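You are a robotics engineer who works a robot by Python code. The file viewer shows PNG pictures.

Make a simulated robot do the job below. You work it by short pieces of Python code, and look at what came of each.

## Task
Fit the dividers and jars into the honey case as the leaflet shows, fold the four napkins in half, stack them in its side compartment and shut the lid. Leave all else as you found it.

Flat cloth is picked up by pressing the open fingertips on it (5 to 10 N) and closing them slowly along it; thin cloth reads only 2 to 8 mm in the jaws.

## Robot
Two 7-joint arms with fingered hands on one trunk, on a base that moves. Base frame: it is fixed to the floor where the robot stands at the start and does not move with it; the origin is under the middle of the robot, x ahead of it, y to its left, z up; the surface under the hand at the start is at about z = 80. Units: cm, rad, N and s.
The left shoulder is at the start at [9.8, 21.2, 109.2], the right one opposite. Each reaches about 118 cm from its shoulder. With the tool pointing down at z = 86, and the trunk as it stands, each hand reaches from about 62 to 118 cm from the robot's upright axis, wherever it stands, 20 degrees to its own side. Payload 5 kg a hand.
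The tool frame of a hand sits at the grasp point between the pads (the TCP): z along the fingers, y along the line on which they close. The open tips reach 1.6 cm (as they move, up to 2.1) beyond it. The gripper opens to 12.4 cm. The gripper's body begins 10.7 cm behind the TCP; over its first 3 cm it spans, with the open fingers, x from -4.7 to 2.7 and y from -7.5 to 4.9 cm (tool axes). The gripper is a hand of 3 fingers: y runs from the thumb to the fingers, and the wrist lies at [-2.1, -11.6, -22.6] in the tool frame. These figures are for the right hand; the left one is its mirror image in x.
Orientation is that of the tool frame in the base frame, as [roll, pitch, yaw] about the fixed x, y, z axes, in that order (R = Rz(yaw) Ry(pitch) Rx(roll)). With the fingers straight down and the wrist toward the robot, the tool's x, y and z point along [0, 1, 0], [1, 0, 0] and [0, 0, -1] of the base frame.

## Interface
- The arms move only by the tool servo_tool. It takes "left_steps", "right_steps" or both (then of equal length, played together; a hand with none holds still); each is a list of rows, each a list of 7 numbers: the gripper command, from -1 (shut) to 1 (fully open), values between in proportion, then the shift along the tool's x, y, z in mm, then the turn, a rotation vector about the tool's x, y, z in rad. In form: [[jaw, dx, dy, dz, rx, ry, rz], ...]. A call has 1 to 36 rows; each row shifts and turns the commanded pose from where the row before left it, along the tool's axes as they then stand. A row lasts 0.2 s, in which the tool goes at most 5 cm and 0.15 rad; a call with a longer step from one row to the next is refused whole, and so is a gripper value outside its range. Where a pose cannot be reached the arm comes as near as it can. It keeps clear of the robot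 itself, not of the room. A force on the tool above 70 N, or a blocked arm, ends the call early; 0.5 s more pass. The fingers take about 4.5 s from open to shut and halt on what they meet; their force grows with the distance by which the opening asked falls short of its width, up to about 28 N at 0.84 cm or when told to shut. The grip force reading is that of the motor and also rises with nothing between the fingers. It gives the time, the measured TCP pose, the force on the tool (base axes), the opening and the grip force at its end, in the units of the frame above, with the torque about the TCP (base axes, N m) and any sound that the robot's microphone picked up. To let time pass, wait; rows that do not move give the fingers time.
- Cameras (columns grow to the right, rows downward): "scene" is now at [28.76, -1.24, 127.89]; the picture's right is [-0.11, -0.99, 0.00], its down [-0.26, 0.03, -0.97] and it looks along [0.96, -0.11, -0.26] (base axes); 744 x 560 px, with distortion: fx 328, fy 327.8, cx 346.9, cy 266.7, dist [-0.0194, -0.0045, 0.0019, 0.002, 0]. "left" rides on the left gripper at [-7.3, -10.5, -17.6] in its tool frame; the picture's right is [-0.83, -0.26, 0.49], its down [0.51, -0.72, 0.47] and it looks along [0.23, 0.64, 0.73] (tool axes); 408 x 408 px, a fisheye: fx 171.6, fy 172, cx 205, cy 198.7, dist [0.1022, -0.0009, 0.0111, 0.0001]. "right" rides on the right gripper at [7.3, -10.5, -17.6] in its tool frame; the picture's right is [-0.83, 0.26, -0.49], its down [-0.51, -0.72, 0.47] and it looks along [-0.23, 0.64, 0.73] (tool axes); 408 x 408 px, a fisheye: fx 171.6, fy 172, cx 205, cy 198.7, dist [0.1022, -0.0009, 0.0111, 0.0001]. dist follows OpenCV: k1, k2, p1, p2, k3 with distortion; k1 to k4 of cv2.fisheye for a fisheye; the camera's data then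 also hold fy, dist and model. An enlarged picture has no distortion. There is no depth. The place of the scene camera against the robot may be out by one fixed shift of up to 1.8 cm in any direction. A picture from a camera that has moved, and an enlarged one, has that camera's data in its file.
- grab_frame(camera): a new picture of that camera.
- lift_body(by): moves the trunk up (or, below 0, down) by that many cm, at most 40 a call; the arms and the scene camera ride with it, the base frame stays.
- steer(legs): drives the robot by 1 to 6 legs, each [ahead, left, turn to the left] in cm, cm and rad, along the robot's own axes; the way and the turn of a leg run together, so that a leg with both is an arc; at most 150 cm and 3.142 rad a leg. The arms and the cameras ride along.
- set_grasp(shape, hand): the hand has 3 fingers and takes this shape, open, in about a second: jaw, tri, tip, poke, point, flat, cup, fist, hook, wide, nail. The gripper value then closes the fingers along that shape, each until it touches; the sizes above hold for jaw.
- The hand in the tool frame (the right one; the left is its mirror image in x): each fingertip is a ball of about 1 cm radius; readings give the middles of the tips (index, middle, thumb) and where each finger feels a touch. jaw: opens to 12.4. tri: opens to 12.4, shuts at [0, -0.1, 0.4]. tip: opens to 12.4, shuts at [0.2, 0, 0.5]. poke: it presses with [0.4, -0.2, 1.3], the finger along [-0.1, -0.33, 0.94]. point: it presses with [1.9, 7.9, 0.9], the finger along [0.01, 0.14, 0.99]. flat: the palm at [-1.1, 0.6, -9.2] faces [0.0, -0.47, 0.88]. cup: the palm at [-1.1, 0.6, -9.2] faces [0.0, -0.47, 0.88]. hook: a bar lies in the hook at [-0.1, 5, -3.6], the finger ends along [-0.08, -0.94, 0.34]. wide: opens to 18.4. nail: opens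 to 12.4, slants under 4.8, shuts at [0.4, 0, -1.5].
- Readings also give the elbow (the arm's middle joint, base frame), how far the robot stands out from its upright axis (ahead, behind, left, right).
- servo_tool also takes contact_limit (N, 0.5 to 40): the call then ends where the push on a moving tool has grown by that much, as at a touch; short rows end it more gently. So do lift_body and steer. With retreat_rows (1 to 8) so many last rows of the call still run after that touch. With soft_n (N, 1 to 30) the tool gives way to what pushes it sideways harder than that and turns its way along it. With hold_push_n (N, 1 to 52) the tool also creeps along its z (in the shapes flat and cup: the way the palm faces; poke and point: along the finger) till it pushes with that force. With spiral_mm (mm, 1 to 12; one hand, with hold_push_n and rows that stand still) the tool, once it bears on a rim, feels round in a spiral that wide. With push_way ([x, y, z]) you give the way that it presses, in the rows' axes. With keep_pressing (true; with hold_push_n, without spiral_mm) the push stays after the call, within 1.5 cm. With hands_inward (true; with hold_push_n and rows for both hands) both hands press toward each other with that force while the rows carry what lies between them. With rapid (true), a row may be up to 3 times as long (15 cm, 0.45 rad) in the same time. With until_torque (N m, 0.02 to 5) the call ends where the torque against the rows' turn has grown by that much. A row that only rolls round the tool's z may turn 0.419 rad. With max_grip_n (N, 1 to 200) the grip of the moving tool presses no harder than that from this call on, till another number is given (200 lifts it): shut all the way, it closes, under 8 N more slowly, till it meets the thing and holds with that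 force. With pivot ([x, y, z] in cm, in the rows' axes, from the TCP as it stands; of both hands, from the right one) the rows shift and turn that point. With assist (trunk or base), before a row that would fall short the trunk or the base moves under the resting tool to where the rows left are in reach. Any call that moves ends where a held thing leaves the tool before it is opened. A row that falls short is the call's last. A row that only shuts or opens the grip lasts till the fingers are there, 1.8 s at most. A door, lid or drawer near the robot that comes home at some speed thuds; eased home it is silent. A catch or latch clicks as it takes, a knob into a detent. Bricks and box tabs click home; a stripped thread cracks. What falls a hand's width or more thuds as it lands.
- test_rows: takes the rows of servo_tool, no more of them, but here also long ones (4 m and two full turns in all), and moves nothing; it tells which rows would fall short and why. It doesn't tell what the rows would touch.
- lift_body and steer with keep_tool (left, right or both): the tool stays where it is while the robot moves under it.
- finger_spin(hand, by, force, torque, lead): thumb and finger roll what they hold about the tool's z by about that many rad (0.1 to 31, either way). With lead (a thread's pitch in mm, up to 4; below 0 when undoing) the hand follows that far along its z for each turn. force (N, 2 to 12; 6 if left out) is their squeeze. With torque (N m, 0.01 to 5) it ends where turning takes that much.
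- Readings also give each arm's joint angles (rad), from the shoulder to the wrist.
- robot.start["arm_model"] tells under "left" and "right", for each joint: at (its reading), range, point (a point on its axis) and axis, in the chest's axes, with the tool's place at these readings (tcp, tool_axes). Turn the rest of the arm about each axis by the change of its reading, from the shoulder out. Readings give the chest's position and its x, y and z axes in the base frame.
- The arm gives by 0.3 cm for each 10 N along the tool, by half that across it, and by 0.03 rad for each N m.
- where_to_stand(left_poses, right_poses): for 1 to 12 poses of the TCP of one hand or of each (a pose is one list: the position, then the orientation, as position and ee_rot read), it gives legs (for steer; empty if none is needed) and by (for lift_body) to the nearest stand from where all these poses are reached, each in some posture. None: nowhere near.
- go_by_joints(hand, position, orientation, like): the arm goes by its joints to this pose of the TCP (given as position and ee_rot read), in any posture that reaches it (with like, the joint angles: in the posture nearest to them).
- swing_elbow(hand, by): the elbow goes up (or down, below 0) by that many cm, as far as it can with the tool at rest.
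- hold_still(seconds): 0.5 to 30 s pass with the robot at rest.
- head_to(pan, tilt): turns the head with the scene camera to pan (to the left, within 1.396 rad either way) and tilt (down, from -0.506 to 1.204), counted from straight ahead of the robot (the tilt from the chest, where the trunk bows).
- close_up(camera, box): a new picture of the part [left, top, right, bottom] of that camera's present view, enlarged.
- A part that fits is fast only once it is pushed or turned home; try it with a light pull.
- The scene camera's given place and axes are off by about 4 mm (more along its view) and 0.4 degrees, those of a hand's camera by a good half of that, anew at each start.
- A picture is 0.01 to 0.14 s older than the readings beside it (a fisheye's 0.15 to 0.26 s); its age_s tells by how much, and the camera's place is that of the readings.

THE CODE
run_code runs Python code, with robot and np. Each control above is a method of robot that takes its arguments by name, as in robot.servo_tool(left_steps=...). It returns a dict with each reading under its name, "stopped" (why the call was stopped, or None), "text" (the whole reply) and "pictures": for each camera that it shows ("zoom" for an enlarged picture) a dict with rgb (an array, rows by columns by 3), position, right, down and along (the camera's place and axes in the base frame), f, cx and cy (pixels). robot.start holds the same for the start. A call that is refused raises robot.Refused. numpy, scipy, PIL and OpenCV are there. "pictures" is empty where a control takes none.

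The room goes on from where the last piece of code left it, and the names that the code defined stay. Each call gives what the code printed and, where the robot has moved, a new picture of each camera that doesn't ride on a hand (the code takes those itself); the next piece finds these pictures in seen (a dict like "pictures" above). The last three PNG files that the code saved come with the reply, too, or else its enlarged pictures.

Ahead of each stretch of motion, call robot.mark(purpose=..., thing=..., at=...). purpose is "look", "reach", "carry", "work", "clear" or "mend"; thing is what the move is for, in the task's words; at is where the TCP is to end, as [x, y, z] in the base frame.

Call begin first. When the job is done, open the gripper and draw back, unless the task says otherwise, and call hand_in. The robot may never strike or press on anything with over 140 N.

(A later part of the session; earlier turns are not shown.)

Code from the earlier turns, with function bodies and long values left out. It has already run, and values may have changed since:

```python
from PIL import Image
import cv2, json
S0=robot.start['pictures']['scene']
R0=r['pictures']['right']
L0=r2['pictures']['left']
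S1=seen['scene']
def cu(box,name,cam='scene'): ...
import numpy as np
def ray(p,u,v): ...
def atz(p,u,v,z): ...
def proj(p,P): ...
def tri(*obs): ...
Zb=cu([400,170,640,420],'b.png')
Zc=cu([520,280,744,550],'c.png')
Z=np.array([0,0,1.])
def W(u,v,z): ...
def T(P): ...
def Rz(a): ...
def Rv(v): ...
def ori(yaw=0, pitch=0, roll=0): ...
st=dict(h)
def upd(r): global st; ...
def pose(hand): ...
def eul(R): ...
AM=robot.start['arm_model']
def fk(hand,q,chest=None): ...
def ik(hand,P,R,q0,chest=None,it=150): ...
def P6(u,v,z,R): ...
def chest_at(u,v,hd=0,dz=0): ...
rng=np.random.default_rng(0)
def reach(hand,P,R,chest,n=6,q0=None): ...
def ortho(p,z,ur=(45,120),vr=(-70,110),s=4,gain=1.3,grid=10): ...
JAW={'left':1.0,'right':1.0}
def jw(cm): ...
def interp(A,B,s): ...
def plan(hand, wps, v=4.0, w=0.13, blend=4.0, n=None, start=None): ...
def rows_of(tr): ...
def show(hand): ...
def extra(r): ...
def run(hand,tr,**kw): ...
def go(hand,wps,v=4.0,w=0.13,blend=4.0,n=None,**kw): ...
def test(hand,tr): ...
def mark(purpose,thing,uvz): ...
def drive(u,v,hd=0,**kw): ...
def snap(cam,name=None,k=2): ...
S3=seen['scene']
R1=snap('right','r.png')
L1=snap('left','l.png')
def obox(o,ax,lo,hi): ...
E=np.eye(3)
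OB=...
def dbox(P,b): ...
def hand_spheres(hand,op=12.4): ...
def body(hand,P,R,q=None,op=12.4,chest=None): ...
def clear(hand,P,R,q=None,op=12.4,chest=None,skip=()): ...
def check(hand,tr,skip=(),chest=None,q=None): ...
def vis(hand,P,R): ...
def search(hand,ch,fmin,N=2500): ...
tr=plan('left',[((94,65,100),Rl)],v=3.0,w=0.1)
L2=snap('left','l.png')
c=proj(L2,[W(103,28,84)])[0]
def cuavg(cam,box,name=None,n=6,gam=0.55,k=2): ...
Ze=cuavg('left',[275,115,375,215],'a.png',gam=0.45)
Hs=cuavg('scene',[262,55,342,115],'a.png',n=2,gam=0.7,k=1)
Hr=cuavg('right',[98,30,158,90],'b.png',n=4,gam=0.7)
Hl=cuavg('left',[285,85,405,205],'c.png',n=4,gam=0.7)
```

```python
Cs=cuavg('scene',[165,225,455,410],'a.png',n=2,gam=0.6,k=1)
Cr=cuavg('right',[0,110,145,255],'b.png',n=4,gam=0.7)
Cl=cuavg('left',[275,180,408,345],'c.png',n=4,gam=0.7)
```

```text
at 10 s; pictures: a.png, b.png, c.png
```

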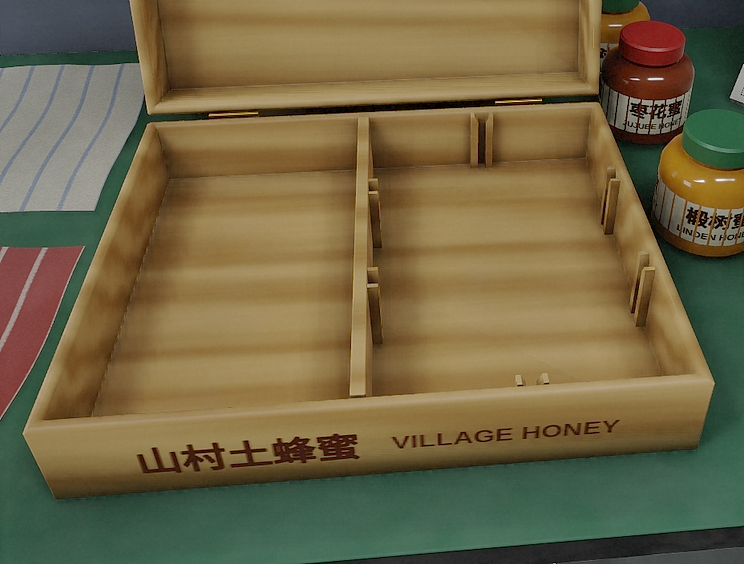

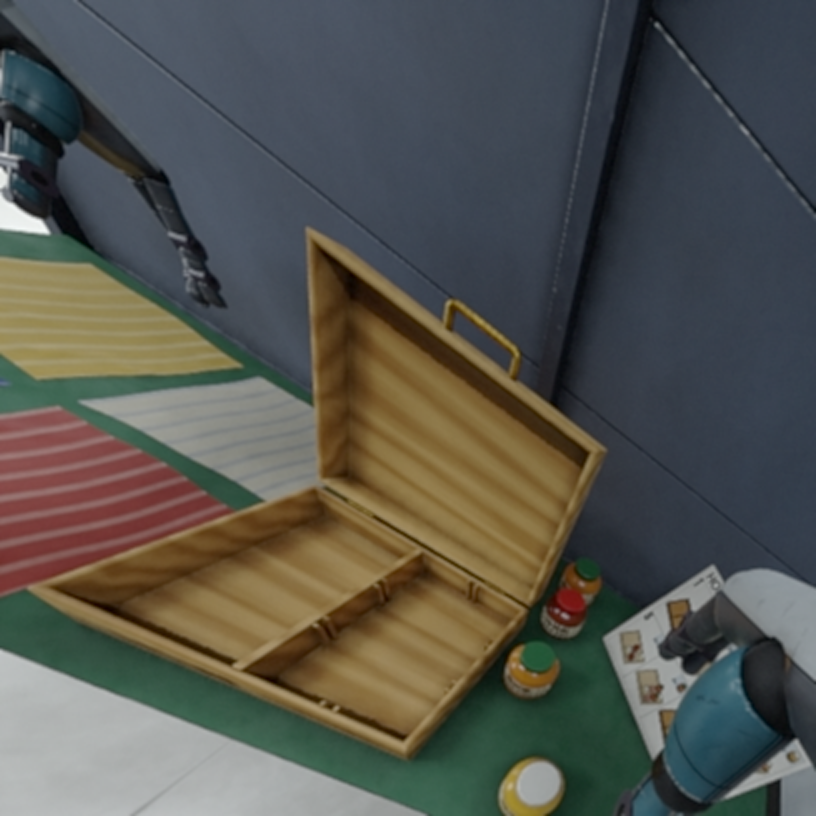

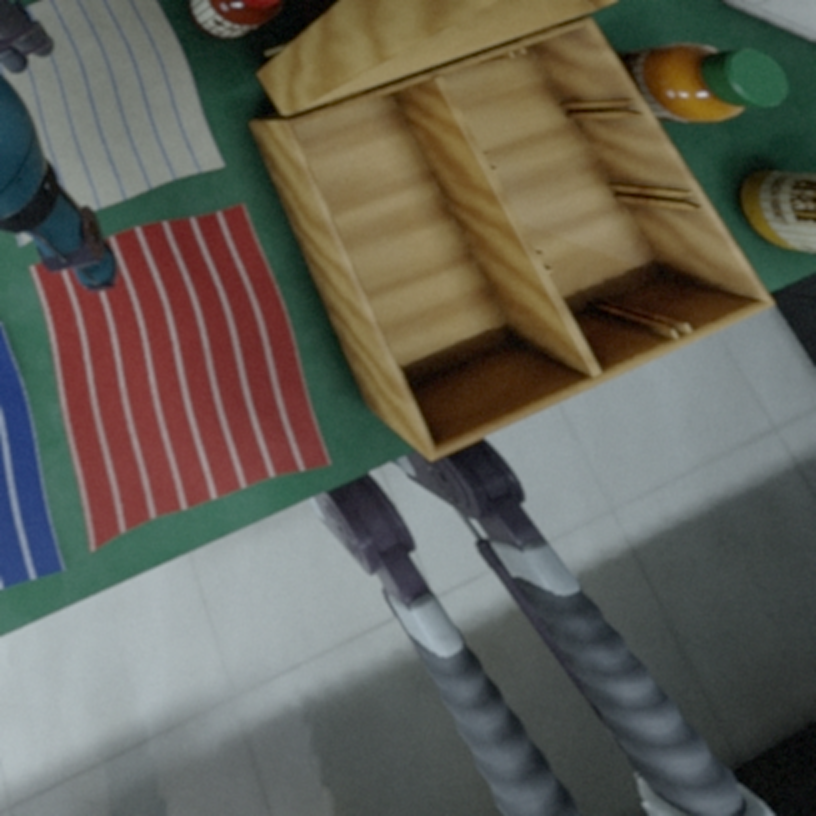

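```python
from scipy.optimize import least_squares
def corr(p,x,rob=None):
    M=np.stack([p['right'],p['down'],p['along']],1); q=dict(p)
    q['position']=np.array(p['position'])+M@x[:3]+(0 if rob is None else rob); M=M@Rv(x[3:6])
    q['right'],q['down'],q['along']=M[:,0],M[:,1],M[:,2]; return q
names='u0 v0 yaw Wd Dp zt h hu hz ang ld hr hn hw gap'.split()
x0=np.array([58.2,22.2,0,38.7,31.1,79.7,5.7,0.3,0.2,1.83,5.5,4,2.7,9.5,0.1])
def model(x):
    u0,v0,yaw,Wd,Dp,zt,h,hu,hz,ang,ld,hr,hn,hw,gap=x; M={}
    def C(a,b,z): return W(*(np.array([u0,v0,0])+Rz(yaw)@[a,b,z]))
    def Ld(a,b,z):
        d=Rv([0,ang,0])@np.array([a-Dp-hu,0,z+gap-hz]); return C(Dp+hu+d[0],b,zt+h+hz+d[2])
    for s,sg in(('L',1),('R',-1)):
        b=sg*Wd/2
        M['F'+s+'t']=C(0,b,zt+h); M['F'+s+'b']=C(0,b,zt); M['B'+s+'t']=C(Dp,b,zt+h); M['B'+s+'b']=C(Dp,b,zt)
        M['lidT'+s]=Ld(0,b,0); M['lidTb'+s]=Ld(0,b,ld); M['lidB'+s]=Ld(Dp,b,0); M['lidBb'+s]=Ld(Dp,b,ld); M['H'+s]=Ld(-hr,sg*hw/2,hn)
        M['hinge'+s]=C(Dp+hu,sg*Wd*0.315,zt+h+hz)
    return M
OBS=[('s',1,Cs,1.5,dict(FLt=(23,430),FRt=(716,382),FLb=(55,498),FRb=(697,448),BLt=(147,123),BRt=(601,102),hingeL=(234,115),hingeR=(518,101.5),lidBL=(147,115),lidBR=(599,94))),
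('s',1,S3,0.7,dict(lidTL=(198,94),lidTR=(404,91))),('s',1,Hs,3,dict(HL=(154,205),HR=(588,202))),
('r',1,Cr,1.5,dict(FLt=(26,589),FRt=(408,753),BLt=(321,486),BRt=(529,608),lidTL=(306,228),lidTR=(606,451))),('r',1,Hr,4,dict(HL=(325,298),HR=(570,484))),
('l',2,Cl,2,dict(FLt=(433,462),FRt=(777,305),BLb=(250,122),FLb=(369,408),lidBbL=(257,72))),('l',2,Hl,4,dict(lidTbL=(708,397))),
('l',2,Ze,3,dict(lidBbL=(119,686),lidBL=(186,790),BLb=(103,803),hingeL=(335,745))),
('s',0,S0,0.8,dict(FLt=(197,477),FRt=(474.5,553),BLt=(287,368),lidTL=(297,235),lidTR=(472,244),HL=(361,226),HR=(401,227.5))),
('s',0,S1,0.8,dict(FRt=(299,360),lidTL=(22,105),lidTR=(255,92),HL=(117,81),HR=(170,79))),
('s',0,Zc,2,dict(FLt=(47,54),FLb=(39,103),FRb=(554,519),FRt=(627,481),BRt=(730,174),hingeR=(607,111))),
('s',0,Zb,2,dict(FLt=(148,310),FLb=(138,365),hingeL=(436,214))),
('l',0,L0,0.7,dict(FLt=(309,287),BLt=(290,181.5),lidTL=(259,74),HL=(318,40))),
('l',1,L1,0.7,dict(FLt=(314.5,338),lidTL=(199,133),lidTR=(358,48),HL=(255,80),HR=(292,61))),
('r',0,R0,0.7,dict(FLt=(22,158),FRt=(83,254),lidTL=(134,57),lidTR=(219,131))),
('r',1,R1,0.7,dict(lidTL=(74,38),lidTR=(177,92)))]
def cams(x):
    return {'s':x[15:21],'r':x[21:27],'l':x[27:33]},x[33:36],x[36:42],x[42:45]
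def fix(c,k,p,x):
    cs,rob,l2,odo=cams(x); q=corr(p,cs[c]+(l2 if (c,k)==('l',2) else 0),(Rz(0 if k==0 else -0.372)@rob) if c=='s' else None)
    if k==0:
        Rr=Rz(odo[2]); q['position']=Rr@q['position']+[odo[0],odo[1],0]
        for n in('right','down','along'): q[n]=Rr@q[n]
    return q
def resid(x,pr=False):
    M=model(x[:15]); r=[]
    for c,k,p,s,d in OBS:
        e=(proj(fix(c,k,p,x),[M[n] for n in d])-np.array(list(d.values())))/s; r+=list(e.ravel())
        if pr: print(c,k,{n:e[i].round(1).tolist() for i,n in enumerate(d)})
    sg=[.3,.3,.5,.006,.006,.006]+[.3,.3,.3,.005,.005,.005]*2+[.9]*3+[.2,.2,.2,.004,.004,.004]+[.2,.2,.002]
    return np.r_[r,x[15:]/sg,(x[:15]-x0)/np.array([5,5,.1,5,5,5,2,.3,.3,.3,2,2,2,2,.1])]
sol=least_squares(resid,np.r_[x0,np.zeros(30)],loss='soft_l1'); X=sol.x; resid(X,True)
sd=np.sqrt(np.diag(np.linalg.inv(sol.jac.T@sol.jac)))
print({n:(round(float(a),3),round(float(b),2)) for n,a,b in zip(names,X,sd)}); print([np.round(a,3).tolist() for a in (X[15:21],X[21:27],X[27:33],X[33:36],X[36:42],X[42:45])])
for n,p in model(X[:15]).items(): print(n,T(p))
```

```text
s 1 {'FLt': [-0.6, 1.2], 'FRt': [-0.8, -0.0], 'FLb': [-0.2, -0.2], 'FRb': [0.2, -0.2], 'BLt': [0.3, -0.7], 'BRt': [-1.1, -0.2], 'hingeL': [0.1, -0.5], 'hingeR': [0.1, 0.1], 'lidBL': [0.2, -0.3], 'lidBR': [-0.1, 0.4]}
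s 1 {'lidTL': [-0.8, -0.3], 'lidTR': [-0.5, 0.1]}
s 1 {'HL': [0.3, -0.0], 'HR': [-0.9, 0.4]}
r 1 {'FLt': [1.5, 1.1], 'FRt': [1.4, -0.0], 'BLt': [-2.4, 0.0], 'BRt': [1.6, 2.1], 'lidTL': [0.7, -0.7], 'lidTR': [-2.7, 0.2]}
r 1 {'HL': [0.2, -1.3], 'HR': [0.7, 0.9]}
l 2 {'FLt': [-0.1, 0.3], 'FRt': [-0.1, 0.6], 'BLb': [-0.0, 0.2], 'FLb': [0.0, -0.1], 'lidBbL': [0.5, 1.0]}
l 2 {'lidTbL': [-0.7, -0.3]}
l 2 {'lidBbL': [1.2, -0.2], 'lidBL': [0.7, -0.2], 'BLb': [-0.0, -0.1], 'hingeL': [-0.9, -1.2]}
s 0 {'FLt': [1.0, -0.2], 'FRt': [0.4, 1.1], 'BLt': [-0.2, -0.5], 'lidTL': [0.4, -0.4], 'lidTR': [0.3, 0.1], 'HL': [1.2, -0.4], 'HR': [0.2, -0.2]}
s 0 {'FRt': [0.1, -2.1], 'lidTL': [-0.1, -0.1], 'lidTR': [0.7, -0.2], 'HL': [-0.3, 0.7], 'HR': [0.1, 0.2]}
s 0 {'FLt': [0.5, 0.1], 'FLb': [-0.1, 0.0], 'FRb': [-0.4, 0.4], 'FRt': [0.4, -0.6], 'BRt': [0.2, -0.0], 'hingeR': [-1.1, 0.1]}
s 0 {'FLt': [0.4, -0.2], 'FLb': [0.3, 0.0], 'hingeL': [0.5, 0.7]}
l 0 {'FLt': [-1.2, 0.2], 'BLt': [-1.5, -0.7], 'lidTL': [-0.4, 3.7], 'HL': [-0.6, -0.2]}
l 1 {'FLt': [-0.0, 1.8], 'lidTL': [1.1, 6.0], 'lidTR': [-0.6, -3.3], 'HL': [0.9, -0.3], 'HR': [1.7, -3.0]}
r 0 {'FLt': [-1.2, -0.8], 'FRt': [-1.7, 1.1], 'lidTL': [-0.2, -1.1], 'lidTR': [-4.3, -0.7]}
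r 1 {'lidTL': [-0.0, -0.5], 'lidTR': [-2.3, 1.3]}
{'u0': (57.922, 0.28), 'v0': (22.169, 0.26), 'yaw': (0.008, 0.0), 'Wd': (38.386, 0.24), 'Dp': (30.475, 0.2), 'zt': (79.851, 0.42), 'h': (6.193, 0.09), 'hu': (0.311, 0.08), 'hz': (0.175, 0.09), 'ang': (1.836, 0.01), 'ld': (5.021, 0.15), 'hr': (3.004, 0.07), 'hn': (2.003, 0.19), 'hw': (8.86, 0.1), 'gap': (0.19, 0.13)}
[[-0.251, -0.153, -0.319, 0.001, -0.003, -0.008], [-0.142, 0.247, 0.294, 0.003, 0.002, -0.004], [-0.188, -0.143, -0.556, -0.004, 0.01, -0.004], [0.247, 0.342, 0.187], [0.066, -0.216, 0.06, -0.001, 0.005, -0.001], [-0.026, -0.048, -0.001]]
FLt [57.77 41.36 86.04]
FLb [57.77 41.36 79.85]
BLt [88.24 41.61 86.04]
BLb [88.24 41.61 79.85]
lidTL [ 96.64  41.68 115.92]
lidTbL [101.49  41.71 114.6 ]
lidBL [88.65 41.61 86.52]
lidBbL [93.49 41.65 85.2 ]
HL [ 99.48  26.93 118.3 ]
hingeL [88.61 34.51 86.22]
FRt [58.08  2.98 86.04]
FRb [58.08  2.98 79.85]
BRt [88.55  3.22 86.04]
BRb [88.55  3.22 79.85]
lidTR [ 96.95   3.29 115.92]
lidTbR [101.8    3.33 114.6 ]
lidBR [88.96  3.23 86.52]
lidBbR [93.8   3.26 85.2 ]
HR [ 99.56  18.07 118.3 ]
hingeR [88.8  10.33 86.22]
at 10 s; pictures: none, as the robot has not moved
```

```python
TH=-0.374
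U=np.array([np.cos(TH),np.sin(TH),0]); V=np.array([-np.sin(TH),np.cos(TH),0]); RT=np.stack([U,V,Z],1)
M=model(X[:15]); print({n:T(p) for n,p in M.items() if n[-1]!='b'})
def fx(p,c):
    cs,rob,l2,odo=cams(X); return corr(p,cs[c[0]],(Rz(-0.372)@rob) if c[0]=='s' else None)
HG=T((M['hingeL']+M['hingeR'])/2); HB=T((M['HL']+M['HR'])/2); AO=X[9]
def bar(a): return HG+Rv([0,a-AO,0])@(HB-HG)
def setlid(a):
    la=np.array([-np.cos(a),0,np.sin(a)]); ln=np.array([np.sin(a),0,np.cos(a)])
    OB['lid']=obox([HG[0],0,HG[2]],[la,E[1],ln],[0.3,2.5,0],[30.8,40.9,5.05]); OB['handle']=obox([HG[0],0,HG[2]],[la,E[1],ln],[30.8,16.8,1.5],[34.4,26.6,2.5])
setlid(AO); OB['case']=obox([0,0,0],E,[58.1,2.5,79],[88.6,40.9,86.05]); OB['table']=obox([0,0,0],E,[52.4,-66,77],[112.3,105,79.85])
print(bar(AO),bar(0))
Hl2=fix('l',2,Hl,X); print('wall seam/post',T(tri((Hl2,735,150),(fx(Hr,'r'),650,545))[0]),tri((Hl2,735,150),(fx(Hr,'r'),650,545))[1], T(tri((fx(Hs,'s'),497,63),(fx(Hr,'r'),724,388))[0]))
def lidpose(a,po,ps,ro=0,rs=0,dv=0,deep=0.4):
    s=1-a/AO; R=ori(0,po+(ps-po)*s,ro+(rs-ro)*s); return W(*(bar(a)+[0,dv,0]))+R[:,2]*deep,R
for po,ps,rs in[(0,0.6,0),(0,0.9,0),(0,1.2,0),(0,1.5,0),(0,0.9,-0.3),(0,0.9,0.3),(0,1.2,0.3)]:
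    q=np.array(robot.start['left_joint angles']); out=[]
    for a in np.linspace(AO,0,12):
        P,R=lidpose(a,po,ps,0,rs); q,e1,e2=ik('left',P,R,q); out.append(e1+30*e2)
    pts=fk('left',q)[2]
    print(po,ps,rs,np.array(out).round(1),q,'elbow',T(pts[3]),'wrist',T(pts[5]))
```

```text
{'FLt': array([57.77, 41.36, 86.04]), 'BLt': array([88.24, 41.61, 86.04]), 'lidTL': array([ 96.64,  41.68, 115.92]), 'lidTbL': array([101.49,  41.71, 114.6 ]), 'lidBL': array([88.65, 41.61, 86.52]), 'lidBbL': array([93.49, 41.65, 85.2 ]), 'HL': array([ 99.48,  26.93, 118.3 ]), 'hingeL': array([88.61, 34.51, 86.22]), 'FRt': array([58.08,  2.98, 86.04]), 'BRt': array([88.55,  3.22, 86.04]), 'lidTR': array([ 96.95,   3.29, 115.92]), 'lidTbR': array([101.8 ,   3.33, 114.6 ]), 'lidBR': array([88.96,  3.23, 86.52]), 'lidBbR': array([93.8 ,  3.26, 85.2 ]), 'HR': array([ 99.56,  18.07, 118.3 ]), 'hingeR': array([88.8 , 10.33, 86.22])}
[ 99.52  22.5  118.3 ] [54.92 22.5  88.24]
wall seam/post [116.32  22.03 112.21] [0.19, 0.19] [113.25  18.84 120.01]
0 0.6 0 [0.  0.  0.  0.  0.  0.  0.  0.  0.  4.1 6.9 6.9] [ 2.3   0.43 -1.98  2.51  0.31 -2.01  2.06] elbow [ 54.69  57.98 112.61] wrist [36.38 19.98 99.05]
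0 0.9 0 [0.  0.  0.  0.  0.  0.  0.  0.  3.4 7.4 8.2 5.7] [ 2.78 -0.23 -2.57  2.51  0.6  -2.01  3.  ] elbow [ 50.03  28.57 132.2 ] wrist [33.17 20.8  91.97]
0 1.2 0 [0.  0.  0.  0.  0.  0.  0.  0.6 5.9 7.8 5.5 0.2] [ 0.68  0.49 -0.95  2.51 -1.26 -1.11  1.1 ] elbow [14.34 61.02 65.74] wrist [30.14 24.57 85.36]
0 1.5 0 [0.  0.  0.  0.  0.  0.  0.  2.5 6.  4.9 0.3 0. ] [ 0.88  0.64 -1.2   2.37 -1.62 -1.27  1.47] elbow [21.48 66.96 70.43] wrist [32.01 24.65 78.25]
0 0.9 -0.3 [ 0.   0.   0.   0.   0.   0.   0.   0.   5.6  9.8 10.1  7.2] [ 1.06  0.75 -1.15  2.51 -0.8  -1.21  1.46] elbow [26.76 71.48 76.04] wrist [34.73 29.28 86.93]
0 0.9 0.3 [0.  0.  0.  0.  0.  0.  0.  0.  0.2 3.1 3.1 0.2] [ 2.84 -0.35 -2.49  2.51  0.96 -2.01  3.  ] elbow [ 46.9  22.9 133.6] wrist [30.76 17.84 92.65]
0 1.2 0.3 [0.  0.  0.  0.  0.  0.  0.  0.  2.2 3.7 4.  9.6] [ 2.9  -0.4  -2.53  2.45  0.98 -2.01  3.  ] elbow [ 44.83  20.62 134.81] wrist [33.4  16.72 92.18]
at 10 s; pictures: none, as the robot has not moved
```

```python
M={n:Rz(-0.008)@T(p) for n,p in model(X[:15]).items()}
print({n:p for n,p in M.items() if n[-1]!='b'})
HG=(M['hingeL']+M['hingeR'])/2; HB=(M['HL']+M['HR'])/2; setlid(AO); OB['wall']=obox([0,0,0],E,[116.3,-90,0],[130,115,250]); OB['post']=obox([0,0,0],E,[113.2,16.5,0],[130,21.5,250])
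print(HG,bar(AO),bar(0))
for ub,vb in[(0,30),(0,35),(-3,30),(0,40),(-4,35)]:
  ch=chest_at(ub,vb)
  qr,e1,e2=ik('right',W(108.5,19,84.5),ori(0),robot.start['right_joint angles'],ch); print('base',ub,vb,'rack',round(e1,1),qr)
  for po,ps,rs in[(0,0.5,0),(0,0.8,0),(0,1.1,0),(0.2,1.4,0)]:
    q=np.array(robot.start['left_joint angles']); out=[]; 
    for a in np.linspace(AO,0,12):
        P,R=lidpose(a,po,ps,0,rs); q,e1,e2=ik('left',P,R,q,ch); out.append(e1+30*e2)
    pts=fk('left',q,ch)[2]
    print('  ',po,ps,rs,np.array(out).round(1)[6:],q,'elbow',T(pts[3]),'wrist',T(pts[5]))
```

```text
{'FLt': array([58.1 , 40.9 , 86.04]), 'BLt': array([88.57, 40.9 , 86.04]), 'lidTL': array([ 96.97,  40.9 , 115.92]), 'lidTbL': array([101.82,  40.9 , 114.6 ]), 'lidBL': array([88.98, 40.9 , 86.52]), 'lidBbL': array([93.82, 40.9 , 85.2 ]), 'HL': array([ 99.7 ,  26.14, 118.3 ]), 'hingeL': array([88.88, 33.8 , 86.22]), 'FRt': array([58.1 ,  2.51, 86.04]), 'BRt': array([88.57,  2.51, 86.04]), 'lidTR': array([ 96.98,   2.51, 115.92]), 'lidTbR': array([101.82,   2.51, 114.6 ]), 'lidBR': array([88.98,  2.51, 86.52]), 'lidBbR': array([93.83,  2.51, 85.2 ]), 'HR': array([ 99.7 ,  17.28, 118.3 ]), 'hingeR': array([88.88,  9.62, 86.22])}
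[88.88 21.71 86.22] [ 99.7   21.71 118.3 ] [55.09 21.71 88.24]
base 0 30 rack 0.0 [ 1.95  0.23 -0.96  0.81 -2.42  1.2  -2.67]
   0 0.5 0 [0. 0. 0. 0. 0. 0.] [ 2.31  0.26 -1.86  2.47  0.49 -2.01  2.11] elbow [ 56.8   60.32 113.48] wrist [ 34.33  23.87 102.12]
   0 0.8 0 [0. 0. 0. 0. 0. 0.] [ 2.74 -0.17 -2.31  2.47  0.64 -1.99  2.78] elbow [ 51.11  40.46 131.26] wrist [31.13 23.86 95.37]
   0 1.1 0 [0.  0.  0.  0.  0.  5.5] [ 2.86 -0.4  -2.45  2.42  0.72 -2.01  3.  ] elbow [ 45.5   30.38 133.68] wrist [32.02 23.67 92.01]
   0.2 1.4 0 [0. 0. 0. 0. 0. 0.] [ 1.63  0.36 -1.89  2.28 -1.26 -1.97  1.36] elbow [48.02 64.79 83.39] wrist [31.3  23.86 80.6 ]
base 0 35 rack 0.0 [ 1.94  0.29 -0.93  0.83 -2.39  1.19 -2.73]
   0 0.5 0 [0. 0. 0. 0. 0. 0.] [ 2.33  0.14 -1.85  2.38  0.56 -2.01  2.15] elbow [ 57.45  59.5  114.67] wrist [ 34.32  23.85 102.12]
   0 0.8 0 [0. 0. 0. 0. 0. 0.] [ 2.71 -0.21 -2.23  2.38  0.68 -2.    2.71] elbow [ 51.26  43.26 129.74] wrist [31.14 23.85 95.37]
   0 1.1 0 [0.  0.  0.  0.  0.  6.1] [ 2.85 -0.4  -2.39  2.37  0.72 -2.01  3.  ] elbow [ 45.84  35.25 133.06] wrist [32.03 25.79 92.05]
   0.2 1.4 0 [0. 0. 0. 0. 0. 0.] [ 1.64  0.24 -1.89  2.2  -1.22 -2.    1.34] elbow [49.41 64.21 83.15] wrist [31.3  23.86 80.6 ]
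base -3 30 rack 0.0 [ 2.02  0.13 -0.95  0.56 -2.39  1.11 -2.78]
   0 0.5 0 [0. 0. 0. 0. 0. 0.] [ 2.13  0.34 -1.72  2.42  0.34 -2.01  1.87] elbow [ 53.04  63.87 105.63] wrist [ 34.33  23.87 102.12]
   0 0.8 0 [0. 0. 0. 0. 0. 0.] [ 2.64 -0.03 -2.28  2.43  0.49 -2.    2.59] elbow [ 50.96  46.84 127.64] wrist [31.15 23.85 95.37]
   0 1.1 0 [0.  0.  0.  0.  0.  3.7] [ 2.84 -0.4  -2.5   2.37  0.68 -2.01  3.  ] elbow [ 43.22  30.52 132.73] wrist [31.35 23.62 90.61]
   0.2 1.4 0 [0. 0. 0. 0. 0. 0.] [ 1.7   0.36 -1.91  2.25 -1.17 -1.98  1.44] elbow [46.65 65.05 86.13] wrist [31.3  23.86 80.6 ]
base 0 40 rack 0.0 [ 1.93  0.34 -0.9   0.83 -2.37  1.19 -2.79]
   0 0.5 0 [0. 0. 0. 0. 0. 0.] [ 2.33  0.04 -1.83  2.28  0.59 -2.01  2.15] elbow [ 57.53  59.44 114.7 ] wrist [ 34.32  23.85 102.12]
   0 0.8 0 [0. 0. 0. 0. 0. 0.] [ 2.67 -0.26 -2.16  2.28  0.7  -2.    2.63] elbow [ 51.25  45.92 128.1 ] wrist [31.14 23.85 95.37]
   0 1.1 0 [0.  0.  0.  0.  0.  6.1] [ 2.8  -0.4  -2.3   2.26  0.69 -2.01  2.81] elbow [ 46.79  40.05 131.39] wrist [32.35 25.18 92.22]
   0.2 1.4 0 [0. 0. 0. 0. 0. 0.] [ 1.63  0.13 -1.87  2.11 -1.19 -2.01  1.33] elbow [49.84 64.03 82.73] wrist [31.31 23.85 80.59]
base -4 35 rack 0.0 [ 2.04  0.15 -0.92  0.48 -2.36  1.07 -2.88]
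   0 0.5 0 [37.7 44.6 51.1 56.7 61.1 64.1] [ 2.29 -0.4  -1.78  0.03  1.69 -1.51  0.38] elbow [ 48.48  34.27 112.15] wrist [ 89.8   18.83 116.23]
   0 0.8 0 [42.  49.7 56.9 63.3 68.4 72.1] [ 2.29 -0.4  -1.78  0.03  1.61 -1.35  0.4 ] elbow [ 48.47  34.27 112.2 ] wrist [ 89.79  18.83 116.32]
   0 1.1 0 [46.4 54.8 62.7 69.9 75.8 79.9] [ 2.26 -0.4  -1.82  0.03  1.54 -1.13  0.43] elbow [ 48.55  34.3  111.07] wrist [ 89.95  18.84 114.28]
   0.2 1.4 0 [0. 0. 0. 0. 0. 0.] [ 1.73  0.25 -1.91  2.15 -1.11 -2.01  1.45] elbow [47.49 64.64 86.77] wrist [31.31 23.86 80.59]
at 10 s; pictures: none, as the robot has not moved
```

```python
def family(hand,P,R,ch,n=60):
    rg=np.array(AM[hand]['range']); out=[]
    for i in range(n):
        q,e1,e2=ik(hand,P,R,rng.uniform(rg[:,0],rg[:,1]),ch,60)
        if e1<0.1 and e2<0.005: out.append((T(fk(hand,q,ch)[2][3]),q))
    return out
ch=chest_at(0,33)
for a in(1.836,1.4,1.0,0.7,0.45,0.2,0):
  for rel in(0.1,-0.3):
    R=ori(0,np.pi/2-a+rel); P=W(*bar(a))+R[:,2]*0.4
    f=[x for x in family('left',P,R,ch,50) if x[1][5]<0]; f.sort(key=lambda x:x[0][2])
    print(a,rel,len(f),'wrist',T(P+R@[2.1,-11.6,-22.6]),*( [f[0][0],f[-1][0]] if f else []), np.array([x[0][2] for x in f]).round(0)[::2])
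```

```text
1.836 0.1 0 wrist [ 91.9   23.81 142.1 ] []
1.836 -0.3 0 wrist [101.78  23.81 143.26] []
1.4 0.1 13 wrist [ 68.01  23.81 138.15] [52.38 34.8  98.13] [ 45.61  62.   140.24] [ 98.  98. 102. 118. 128. 135. 140.]
1.4 -0.3 6 wrist [ 76.49  23.81 143.37] [ 57.53  51.21 114.08] [ 50.15  58.47 134.91] [114. 115. 121.]
1.0 0.1 13 wrist [ 49.44  23.81 125.92] [44.67 33.95 83.02] [ 44.4   65.36 140.58] [ 83.  83.  83.  85.  93. 120. 141.]
1.0 -0.3 9 wrist [ 55.21  23.81 134.03] [ 57.34  61.26 110.33] [ 44.07  66.21 140.61] [110. 111. 129. 141. 141.]
0.7 0.1 13 wrist [ 39.47  23.81 112.49] [29.27 33.48 70.46] [55.65 62.13 97.06] [70. 70. 70. 71. 72. 78. 97.]
0.7 -0.3 8 wrist [ 42.58  23.81 121.94] [40.79 33.64 78.74] [ 50.56  66.37 131.53] [ 79.  79.  80. 120.]
0.45 0.1 11 wrist [34.5  23.81 99.45] [16.52 41.94 63.25] [53.7  63.05 91.69] [63. 66. 66. 71. 90. 92.]
0.45 -0.3 9 wrist [ 35.18  23.81 109.38] [26.58 36.52 67.79] [ 53.14  59.1  129.37] [ 68.  71.  76.  80. 129.]
0.2 0.1 4 wrist [32.92 23.81 85.58] [24.12 61.45 63.92] [51.06 64.28 86.67] [64. 80.]
0.2 -0.3 7 wrist [31.12 23.81 95.37] [ 1.42 36.86 65.24] [49.37 62.35 83.13] [65. 68. 68. 83.]
0 0.1 12 wrist [34.16 23.81 74.48] [ 7.54 56.67 61.31] [47.47 65.53 81.56] [61. 61. 62. 69. 70. 71.]
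0 -0.3 7 wrist [30.46 23.81 83.72] [18.73 60.9  62.48] [48.91 64.15 83.06] [62. 66. 71. 83.]
at 10 s; pictures: none, as the robot has not moved
```

```python
mark('reach','lid',(94,77,100))
drive(0,32)
Ph,Rh=lidpose(AO,0.08,0.75)
pre=T(Ph-Rh[:,2]*4.5)
tr=plan('left',[((92,58,116),ori(0,-0.2,-0.2),jw(9)),(pre+[-2,12,3],Rh,jw(5)),(pre,Rh,jw(4))],blend=10)
check('left',tr); test('left',tr)
```

```text
base [-0.1  31.86  0.  ] -0.0010000000000000009 None
18 rows; ik err 0.02 {'lid': 4.8, 'handle': 3.0} q [ 2.43 -0.05 -0.99  0.72  0.81 -1.54  0.63]
18 rows
every row is in reach
left fingertips at the last pose, as now bent (base frame): [[106.7, -19.5, 122.5], [107.6, -17.1, 122.4], [93.8, -13.4, 121.5]]
at 12 s; pictures: scene
```

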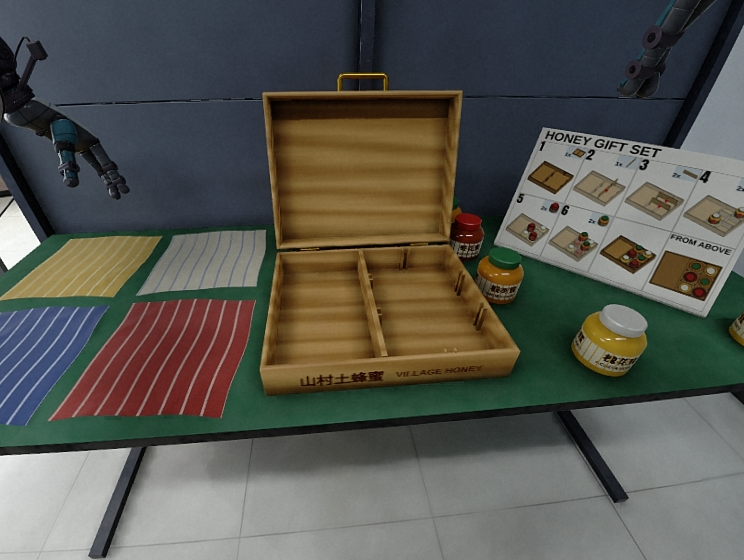

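```python
S4=seen['scene']; L3=snap('left'); R3=snap('right')
Ze2=cuavg('left',[300,110,400,210],'c.png',gam=0.45)
mark('reach','lid handle',pre)
run('left',tr)
A1=cuavg('scene',[318,10,418,100],'a.png',n=1,gam=0.7,k=1)
A2=cuavg('left',[150,170,290,310],'b.png',n=3,gam=0.7)
print(st['left_fingertips'])
```

```text
> left joints allow a turn about the tool's z of: [0.873, -0.524]
left t 17.3 uvz [ 99.29  21.68 122.3 ] y [1.   0.   0.08] z [ 0.08 -0.   -1.  ] F [-0.22  0.02  0.4 ] Tq [ 0.02 -0.01  0.01] open 3.77 grip 0.1 elbow [ 55.62  48.03 122.68] q [ 2.45 -0.04 -1.05  0.72  0.87 -1.53  0.65] stop None
[[-0.73, 2.93, 0.5], [1.53, 2.91, 0.51], [0.03, -3.13, 0.36]]
at 17 s; pictures: scene, c.png, a.png, b.png
```

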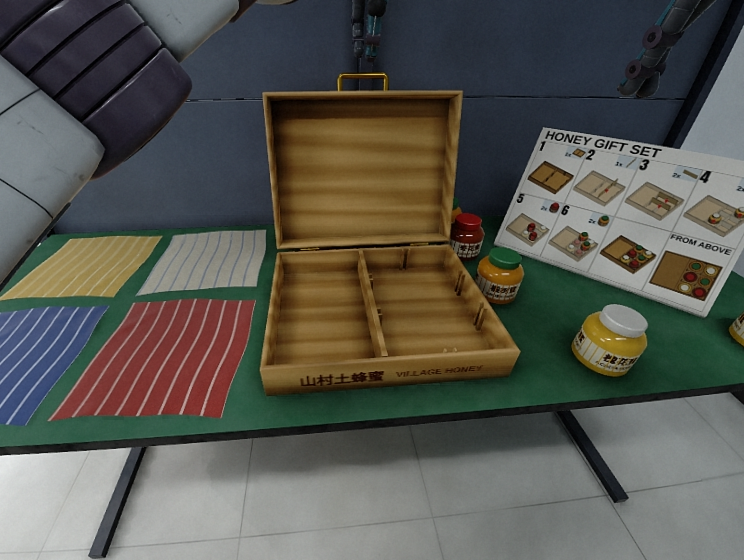

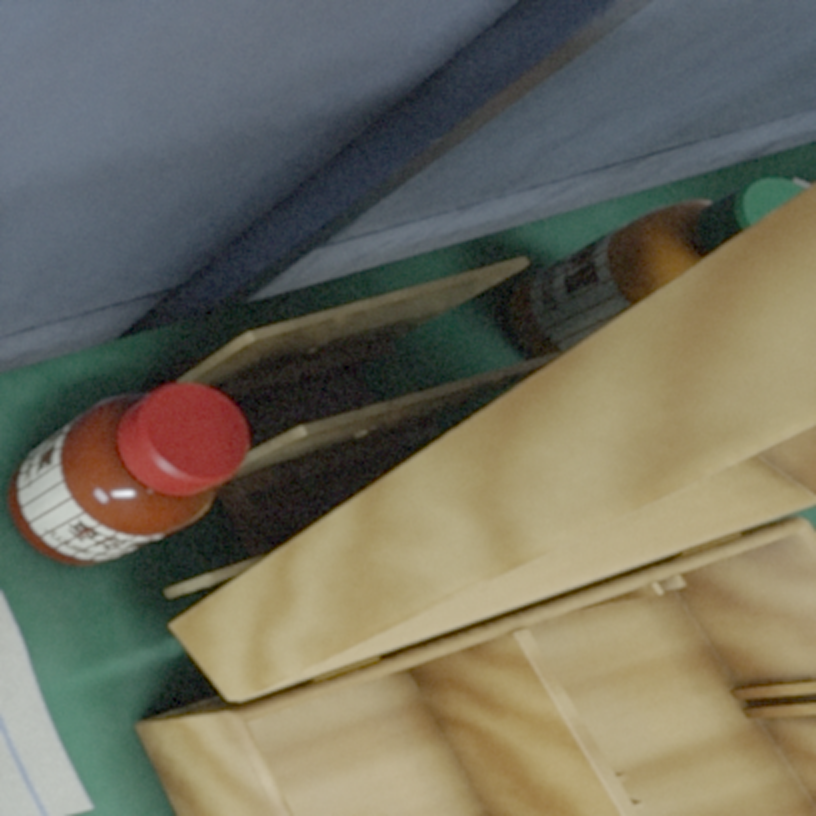

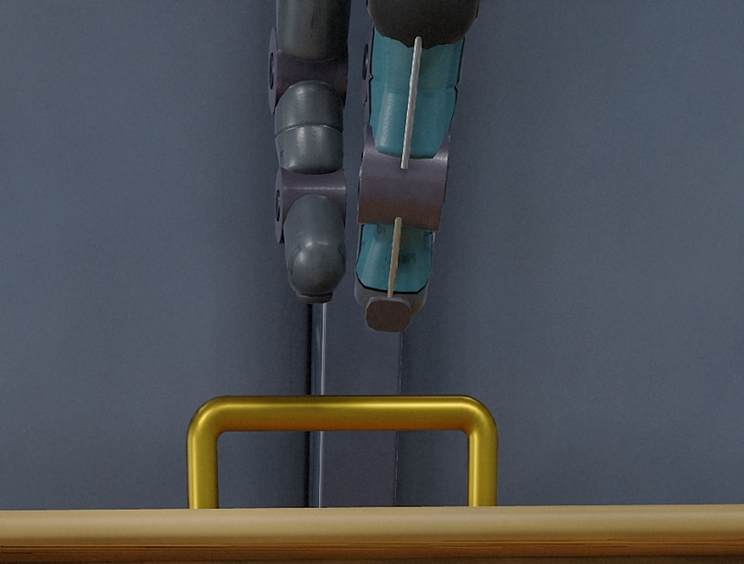

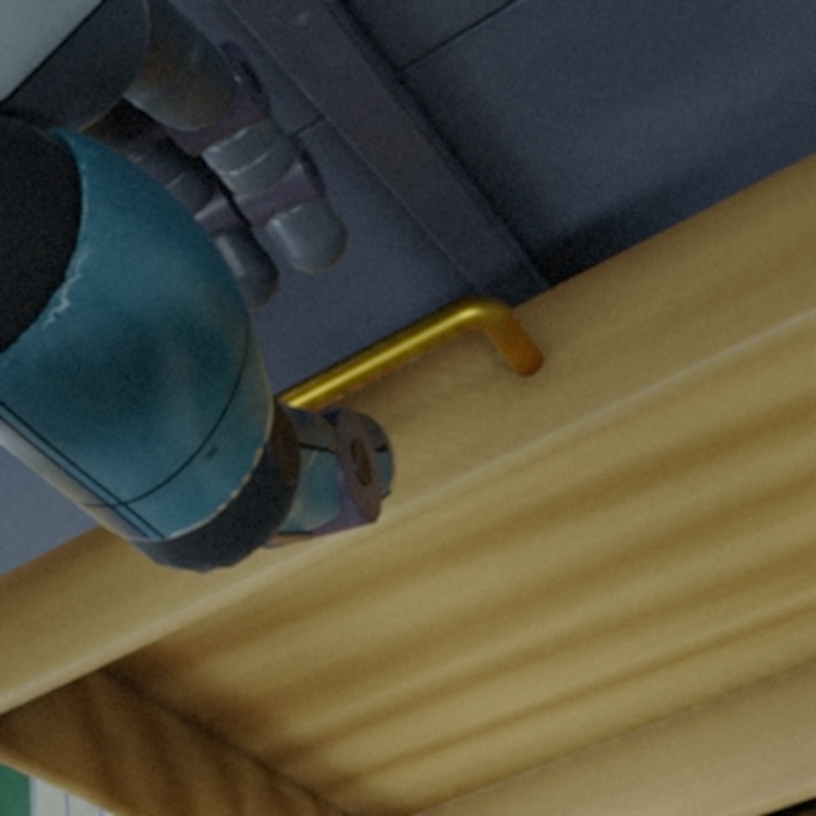

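```python
def tips(hand):
    p,R=pose(hand); return p+np.array(st[hand+'_fingertips'])@R.T
a1,a2=fx(A1,'s'),fx(A2,'l')
print('tips scene',proj(a1,tips('left')),'handle',proj(a1,[W(*M['HL']),W(*M['HR'])]))
print('tips left',proj(a2,tips('left')),'raw',proj(A2,tips('left')),'handle',proj(a2,[W(*M['HL']),W(*M['HR'])]))
h_=tri((a1,483,413),(a2,483,312),(fx(Hs,'s'),588,202)); print('HR',T(h_[0]),h_[1])
h_=tri((a1,483,413),(A2,483,312)); print('HR raw',T(h_[0]),h_[1])
h_=tri((a1,316,268),(a2,243,272)); print('middle tip',T(h_[0]),h_[1],T(tips('left')))
```

```text
tips scene [[360.25 269.68]
 [289.26 270.15]
 [363.28 291.34]] handle [[203.76 414.76]
 [481.65 413.85]]
tips left [[307.78 240.94]
 [241.83 280.16]
 [345.94 458.19]] raw [[309.63 241.16]
 [242.47 281.59]
 [348.52 464.38]] handle [[245.97 444.91]
 [507.08 308.32]]
HR [ 99.77  17.46 118.37] [0.23, 0.47, 0.24]
HR raw [ 99.83  17.63 118.44] [0.43, 0.43]
middle tip [102.09  22.66 122.24] [0.32, 0.32] [[102.25  20.96 122.03]
 [102.23  23.22 122.01]
 [ 96.2   21.71 121.7 ]]
at 17 s; pictures: none, as the robot has not moved
```

```python
Ph,Rh=lidpose(AO,0.08,0.75,deep=0.3)
mark('reach','lid handle',T(Ph))
go('left',[(T(Ph)+[0.15,0,0],Rh,jw(3.0))],v=1.5,contact_limit=8)
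r=upd(robot.servo_tool(left_steps=[[-1,0,0,0,0,0,0]],max_grip_n=16)); JAW['left']=-1; extra(r); show('left'); print(st['left_fingertips'])
A1=cuavg('scene',[318,30,418,110],'a.png',n=1,gam=0.7,k=1)
A2=cuavg('left',[150,170,290,310],'b.png',n=3,gam=0.7)
A3=cuavg('right',[110,20,170,80],'c.png',n=3,gam=0.7)
```

```text
> left joints allow a turn about the tool's z of: [1.047, -0.698]
left t 19.5 uvz [ 99.93  21.78 118.05] y [1.   0.   0.08] z [ 0.08 -0.   -1.  ] F [-0.54  0.    0.  ] Tq [-0.01 -0.08  0.  ] open 3.09 grip 0.1 elbow [ 56.44  49.76 120.09] q [ 2.4   0.   -1.1   0.79  0.88 -1.5   0.69] stop None
  > left_mean force: [0.12, -0.03, 0.2]
  > left_touch: [[-0.95, 0.88, 0.13], [1.52, 1.0, 0.28], [-0.04, -0.03, 0.15]]
  > right_mean force: [-0.11, -0.06, 0.02]
  > left joints allow a turn about the tool's z of: [1.047, -0.698]
left t 22.2 uvz [ 99.91  21.81 117.94] y [1.   0.   0.08] z [ 0.08 -0.   -1.  ] F [-0.14  1.99 -0.8 ] Tq [-0.02 -0.04  0.01] open 1.02 grip 16.2 elbow [ 56.44  49.76 120.09] q [ 2.4   0.   -1.1   0.8   0.88 -1.5   0.69] stop None
[[-0.88, 1.7, 0.32], [1.59, 1.69, 0.44], [-0.01, -0.77, 0.21]]
at 22 s; pictures: scene, a.png, b.png, c.png
```

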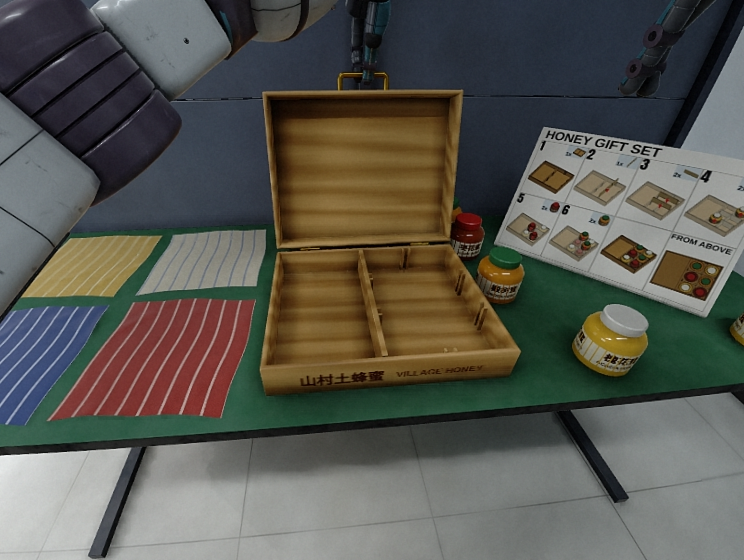

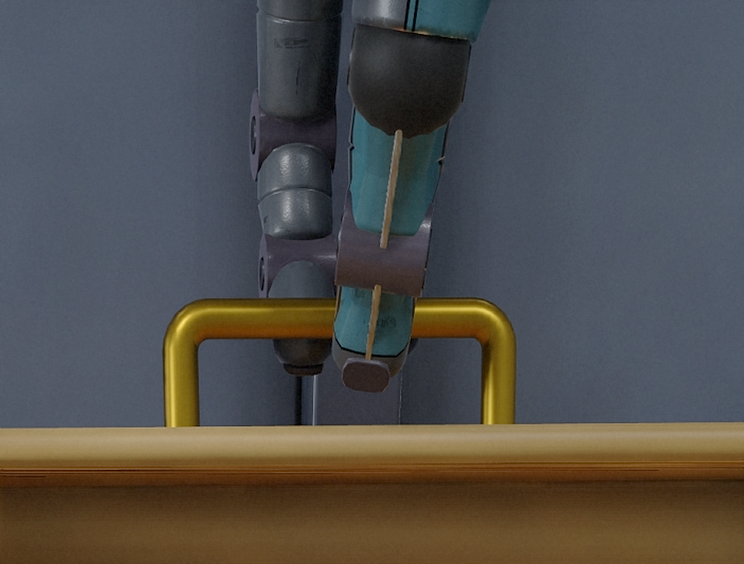

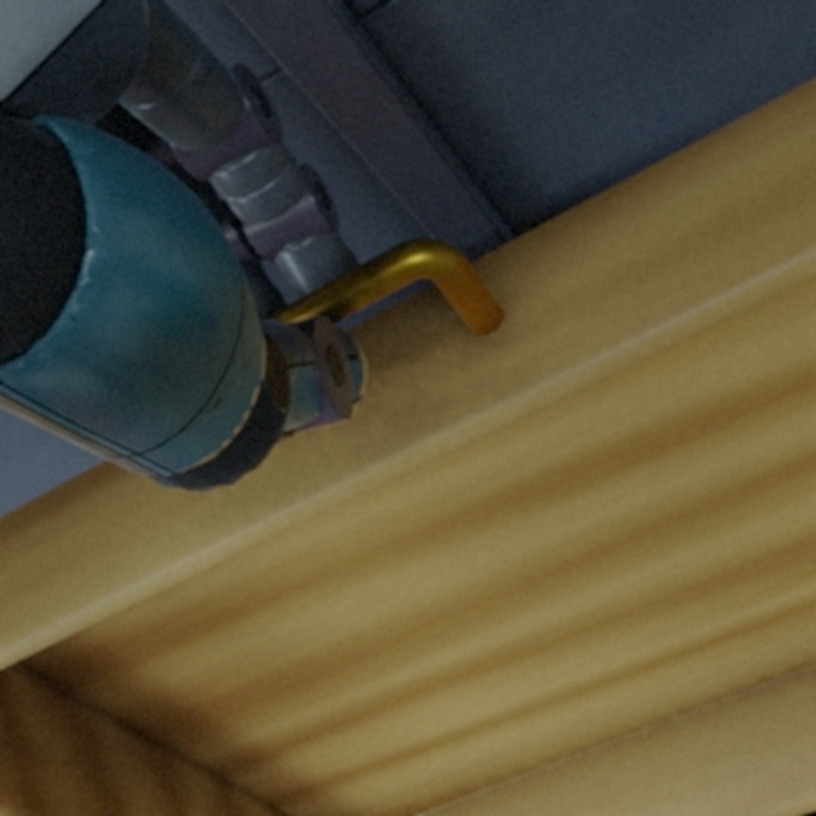

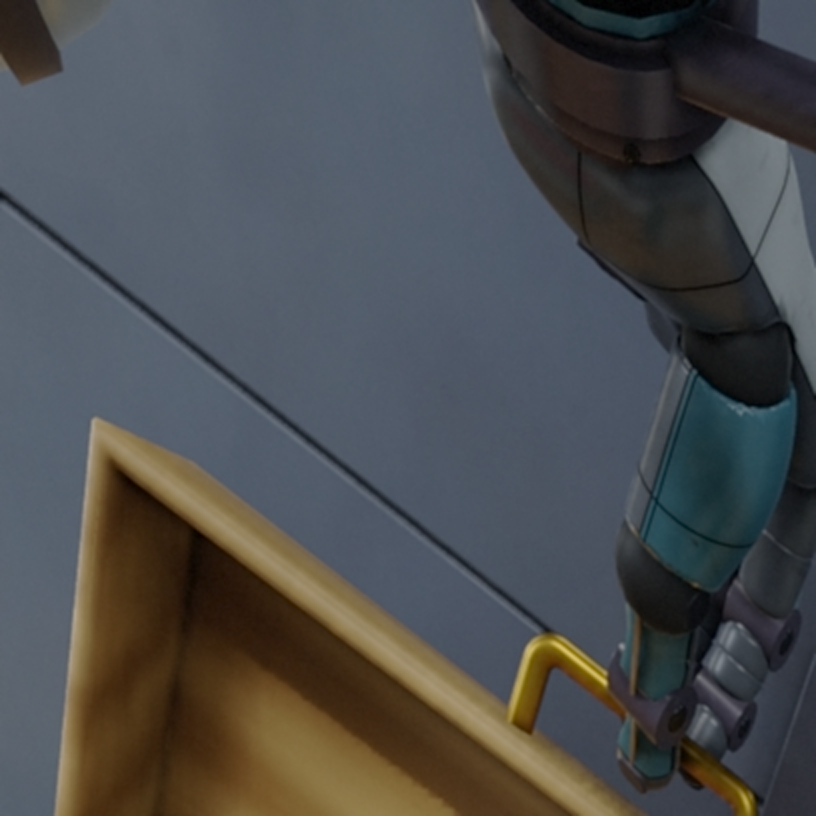

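```python
p,R=pose('left'); BT=np.array([0,0.45,-0.2]); B0=T(p+R@BT); print(B0,bar(AO)); LOFF=B0-bar(AO)
LA_now=AO
def lidP(a,ps=0.75):
    s=np.clip(1-a/AO,0,1); R=ori(0,0.08+(ps-0.08)*s)
    off=LOFF*s*0+LOFF*(1-s)+LOFF2*s
    return W(*(bar(a)+off))-R@BT,R
LOFF2=np.array([0.15,0.1,-0.05])
def ease(n):
    sp=np.ones(n)
    if n>=4: sp[0]=sp[-1]=0.4; sp[1]=sp[-2]=0.8
    return np.cumsum(sp)/sp.sum()
def lidtr(a0,a1,n):
    p,R=pose('left'); return [(p,R,-1)]+[(*lidP(a0+(a1-a0)*s),-1) for s in ease(n)]
tr=lidtr(AO,0.05,22); check('left',tr,skip=('lid','handle')); test('left',tr)
mark('work','lid',T(lidP(0)[0]))
run('left',lidtr(AO,1.0,10)); print(st['left_fingertips'],st.get('left_touch'))
```

```text
[100.34  21.81 118.17] [ 99.7   21.71 118.3 ]
22 rows; ik err 0.01 {'case': 3.1} q [ 2.65 -0.04 -2.16  2.46  0.61 -2.01  2.56]
22 rows
every row is in reach
left fingertips at the last pose, as now bent (base frame): [[60.7, -1.1, 90.0], [61.6, 1.1, 90.0], [59.2, 0.5, 88.5]]
  > left_touch: [[-0.93, 0.94, 0.15], [1.55, 0.96, -0.01], [-0.21, 0.02, 0.0]]
  > left joints allow a turn about the tool's z of: [4.189, -1.571]
left t 24.7 uvz [ 72.41  21.78 115.19] y [ 0.92 -0.01  0.38] z [ 0.38 -0.   -0.92] F [ 0.68 -3.38 -3.8 ] Tq [-0.01 -0.06 -0.02] open 0.99 grip 15.9 elbow [ 54.99  66.28 118.3 ] q [ 2.37  0.35 -1.24  1.98  0.8  -1.81  1.38] stop None
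[[-0.92, 1.63, 0.41], [1.49, 1.58, 0.47], [-0.17, -0.7, 0.22]] [[-0.93, 0.94, 0.15], [1.55, 0.96, -0.01], [-0.21, 0.02, 0.0]]
at 25 s; pictures: scene
```

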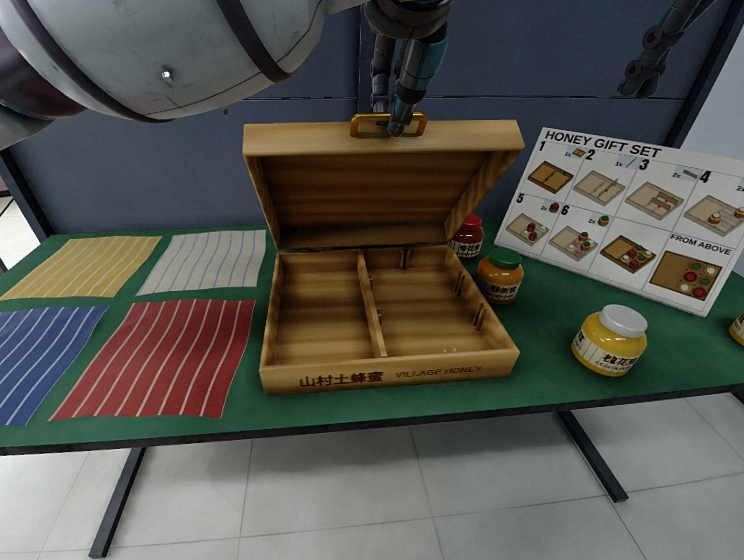

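```python
def shift(pa,pb,box):
    l,t,r_,b=box
    A=cv2.cvtColor(pa['rgb'],cv2.COLOR_RGB2GRAY).astype(np.float32); B=cv2.cvtColor(pb['rgb'],cv2.COLOR_RGB2GRAY).astype(np.float32)
    wm=np.eye(2,3,dtype=np.float32)
    _,wm=cv2.findTransformECC(A[t:b,l:r_],B[t:b,l:r_],wm,cv2.MOTION_TRANSLATION,(3,100,1e-6),None,3)
    return wm[:,2]
s=seen['scene']
for n,b in dict(FL=(250,350,300,400),FR=(480,330,530,385),BL=(265,252,300,290),jar=(570,300,650,380),nap=(130,290,200,330)).items(): print(n,shift(S4,s,b))
print(s['position'],S4['position'])
```

```text
FL [-0.6   0.34]
FR [-0.34  0.57]
BL [-0.7  -0.43]
jar [-0.08  0.13]
nap [-0.35  0.27]
[ 37.3   18.4  124.04] [ 37.26  18.46 124.02]
at 25 s; pictures: none, as the robot has not moved
```

```python
LOFF2=np.array([0.15,-0.4,-0.1])
run('left',lidtr(1.0,0.12,11)); print(st['left_fingertips'],st.get('left_touch'))
```

```text
> left_touch: [[-0.91, 1.11, -0.38], [1.49, 0.99, -0.37], [-0.03, 0.3, -0.38]]
  > left joints allow a turn about the tool's z of: [0.349, -0.349]
left t 27.4 uvz [55.72 21.51 91.83] y [0.76 0.   0.65] z [ 0.65  0.   -0.76] F [ 4.8   0.92 -3.8 ] Tq [-0.02  0.08  0.13] open 0.85 grip 16.1 elbow [ 54.3   51.92 127.31] q [ 2.62  0.04 -2.07  2.46  0.6  -2.01  2.43] stop None
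[[-0.87, 1.5, 0.4], [1.5, 1.42, 0.34], [0.08, -0.41, 0.11]] [[-0.91, 1.11, -0.38], [1.49, 0.99, -0.37], [-0.03, 0.3, -0.38]]
at 27 s; pictures: scene
```

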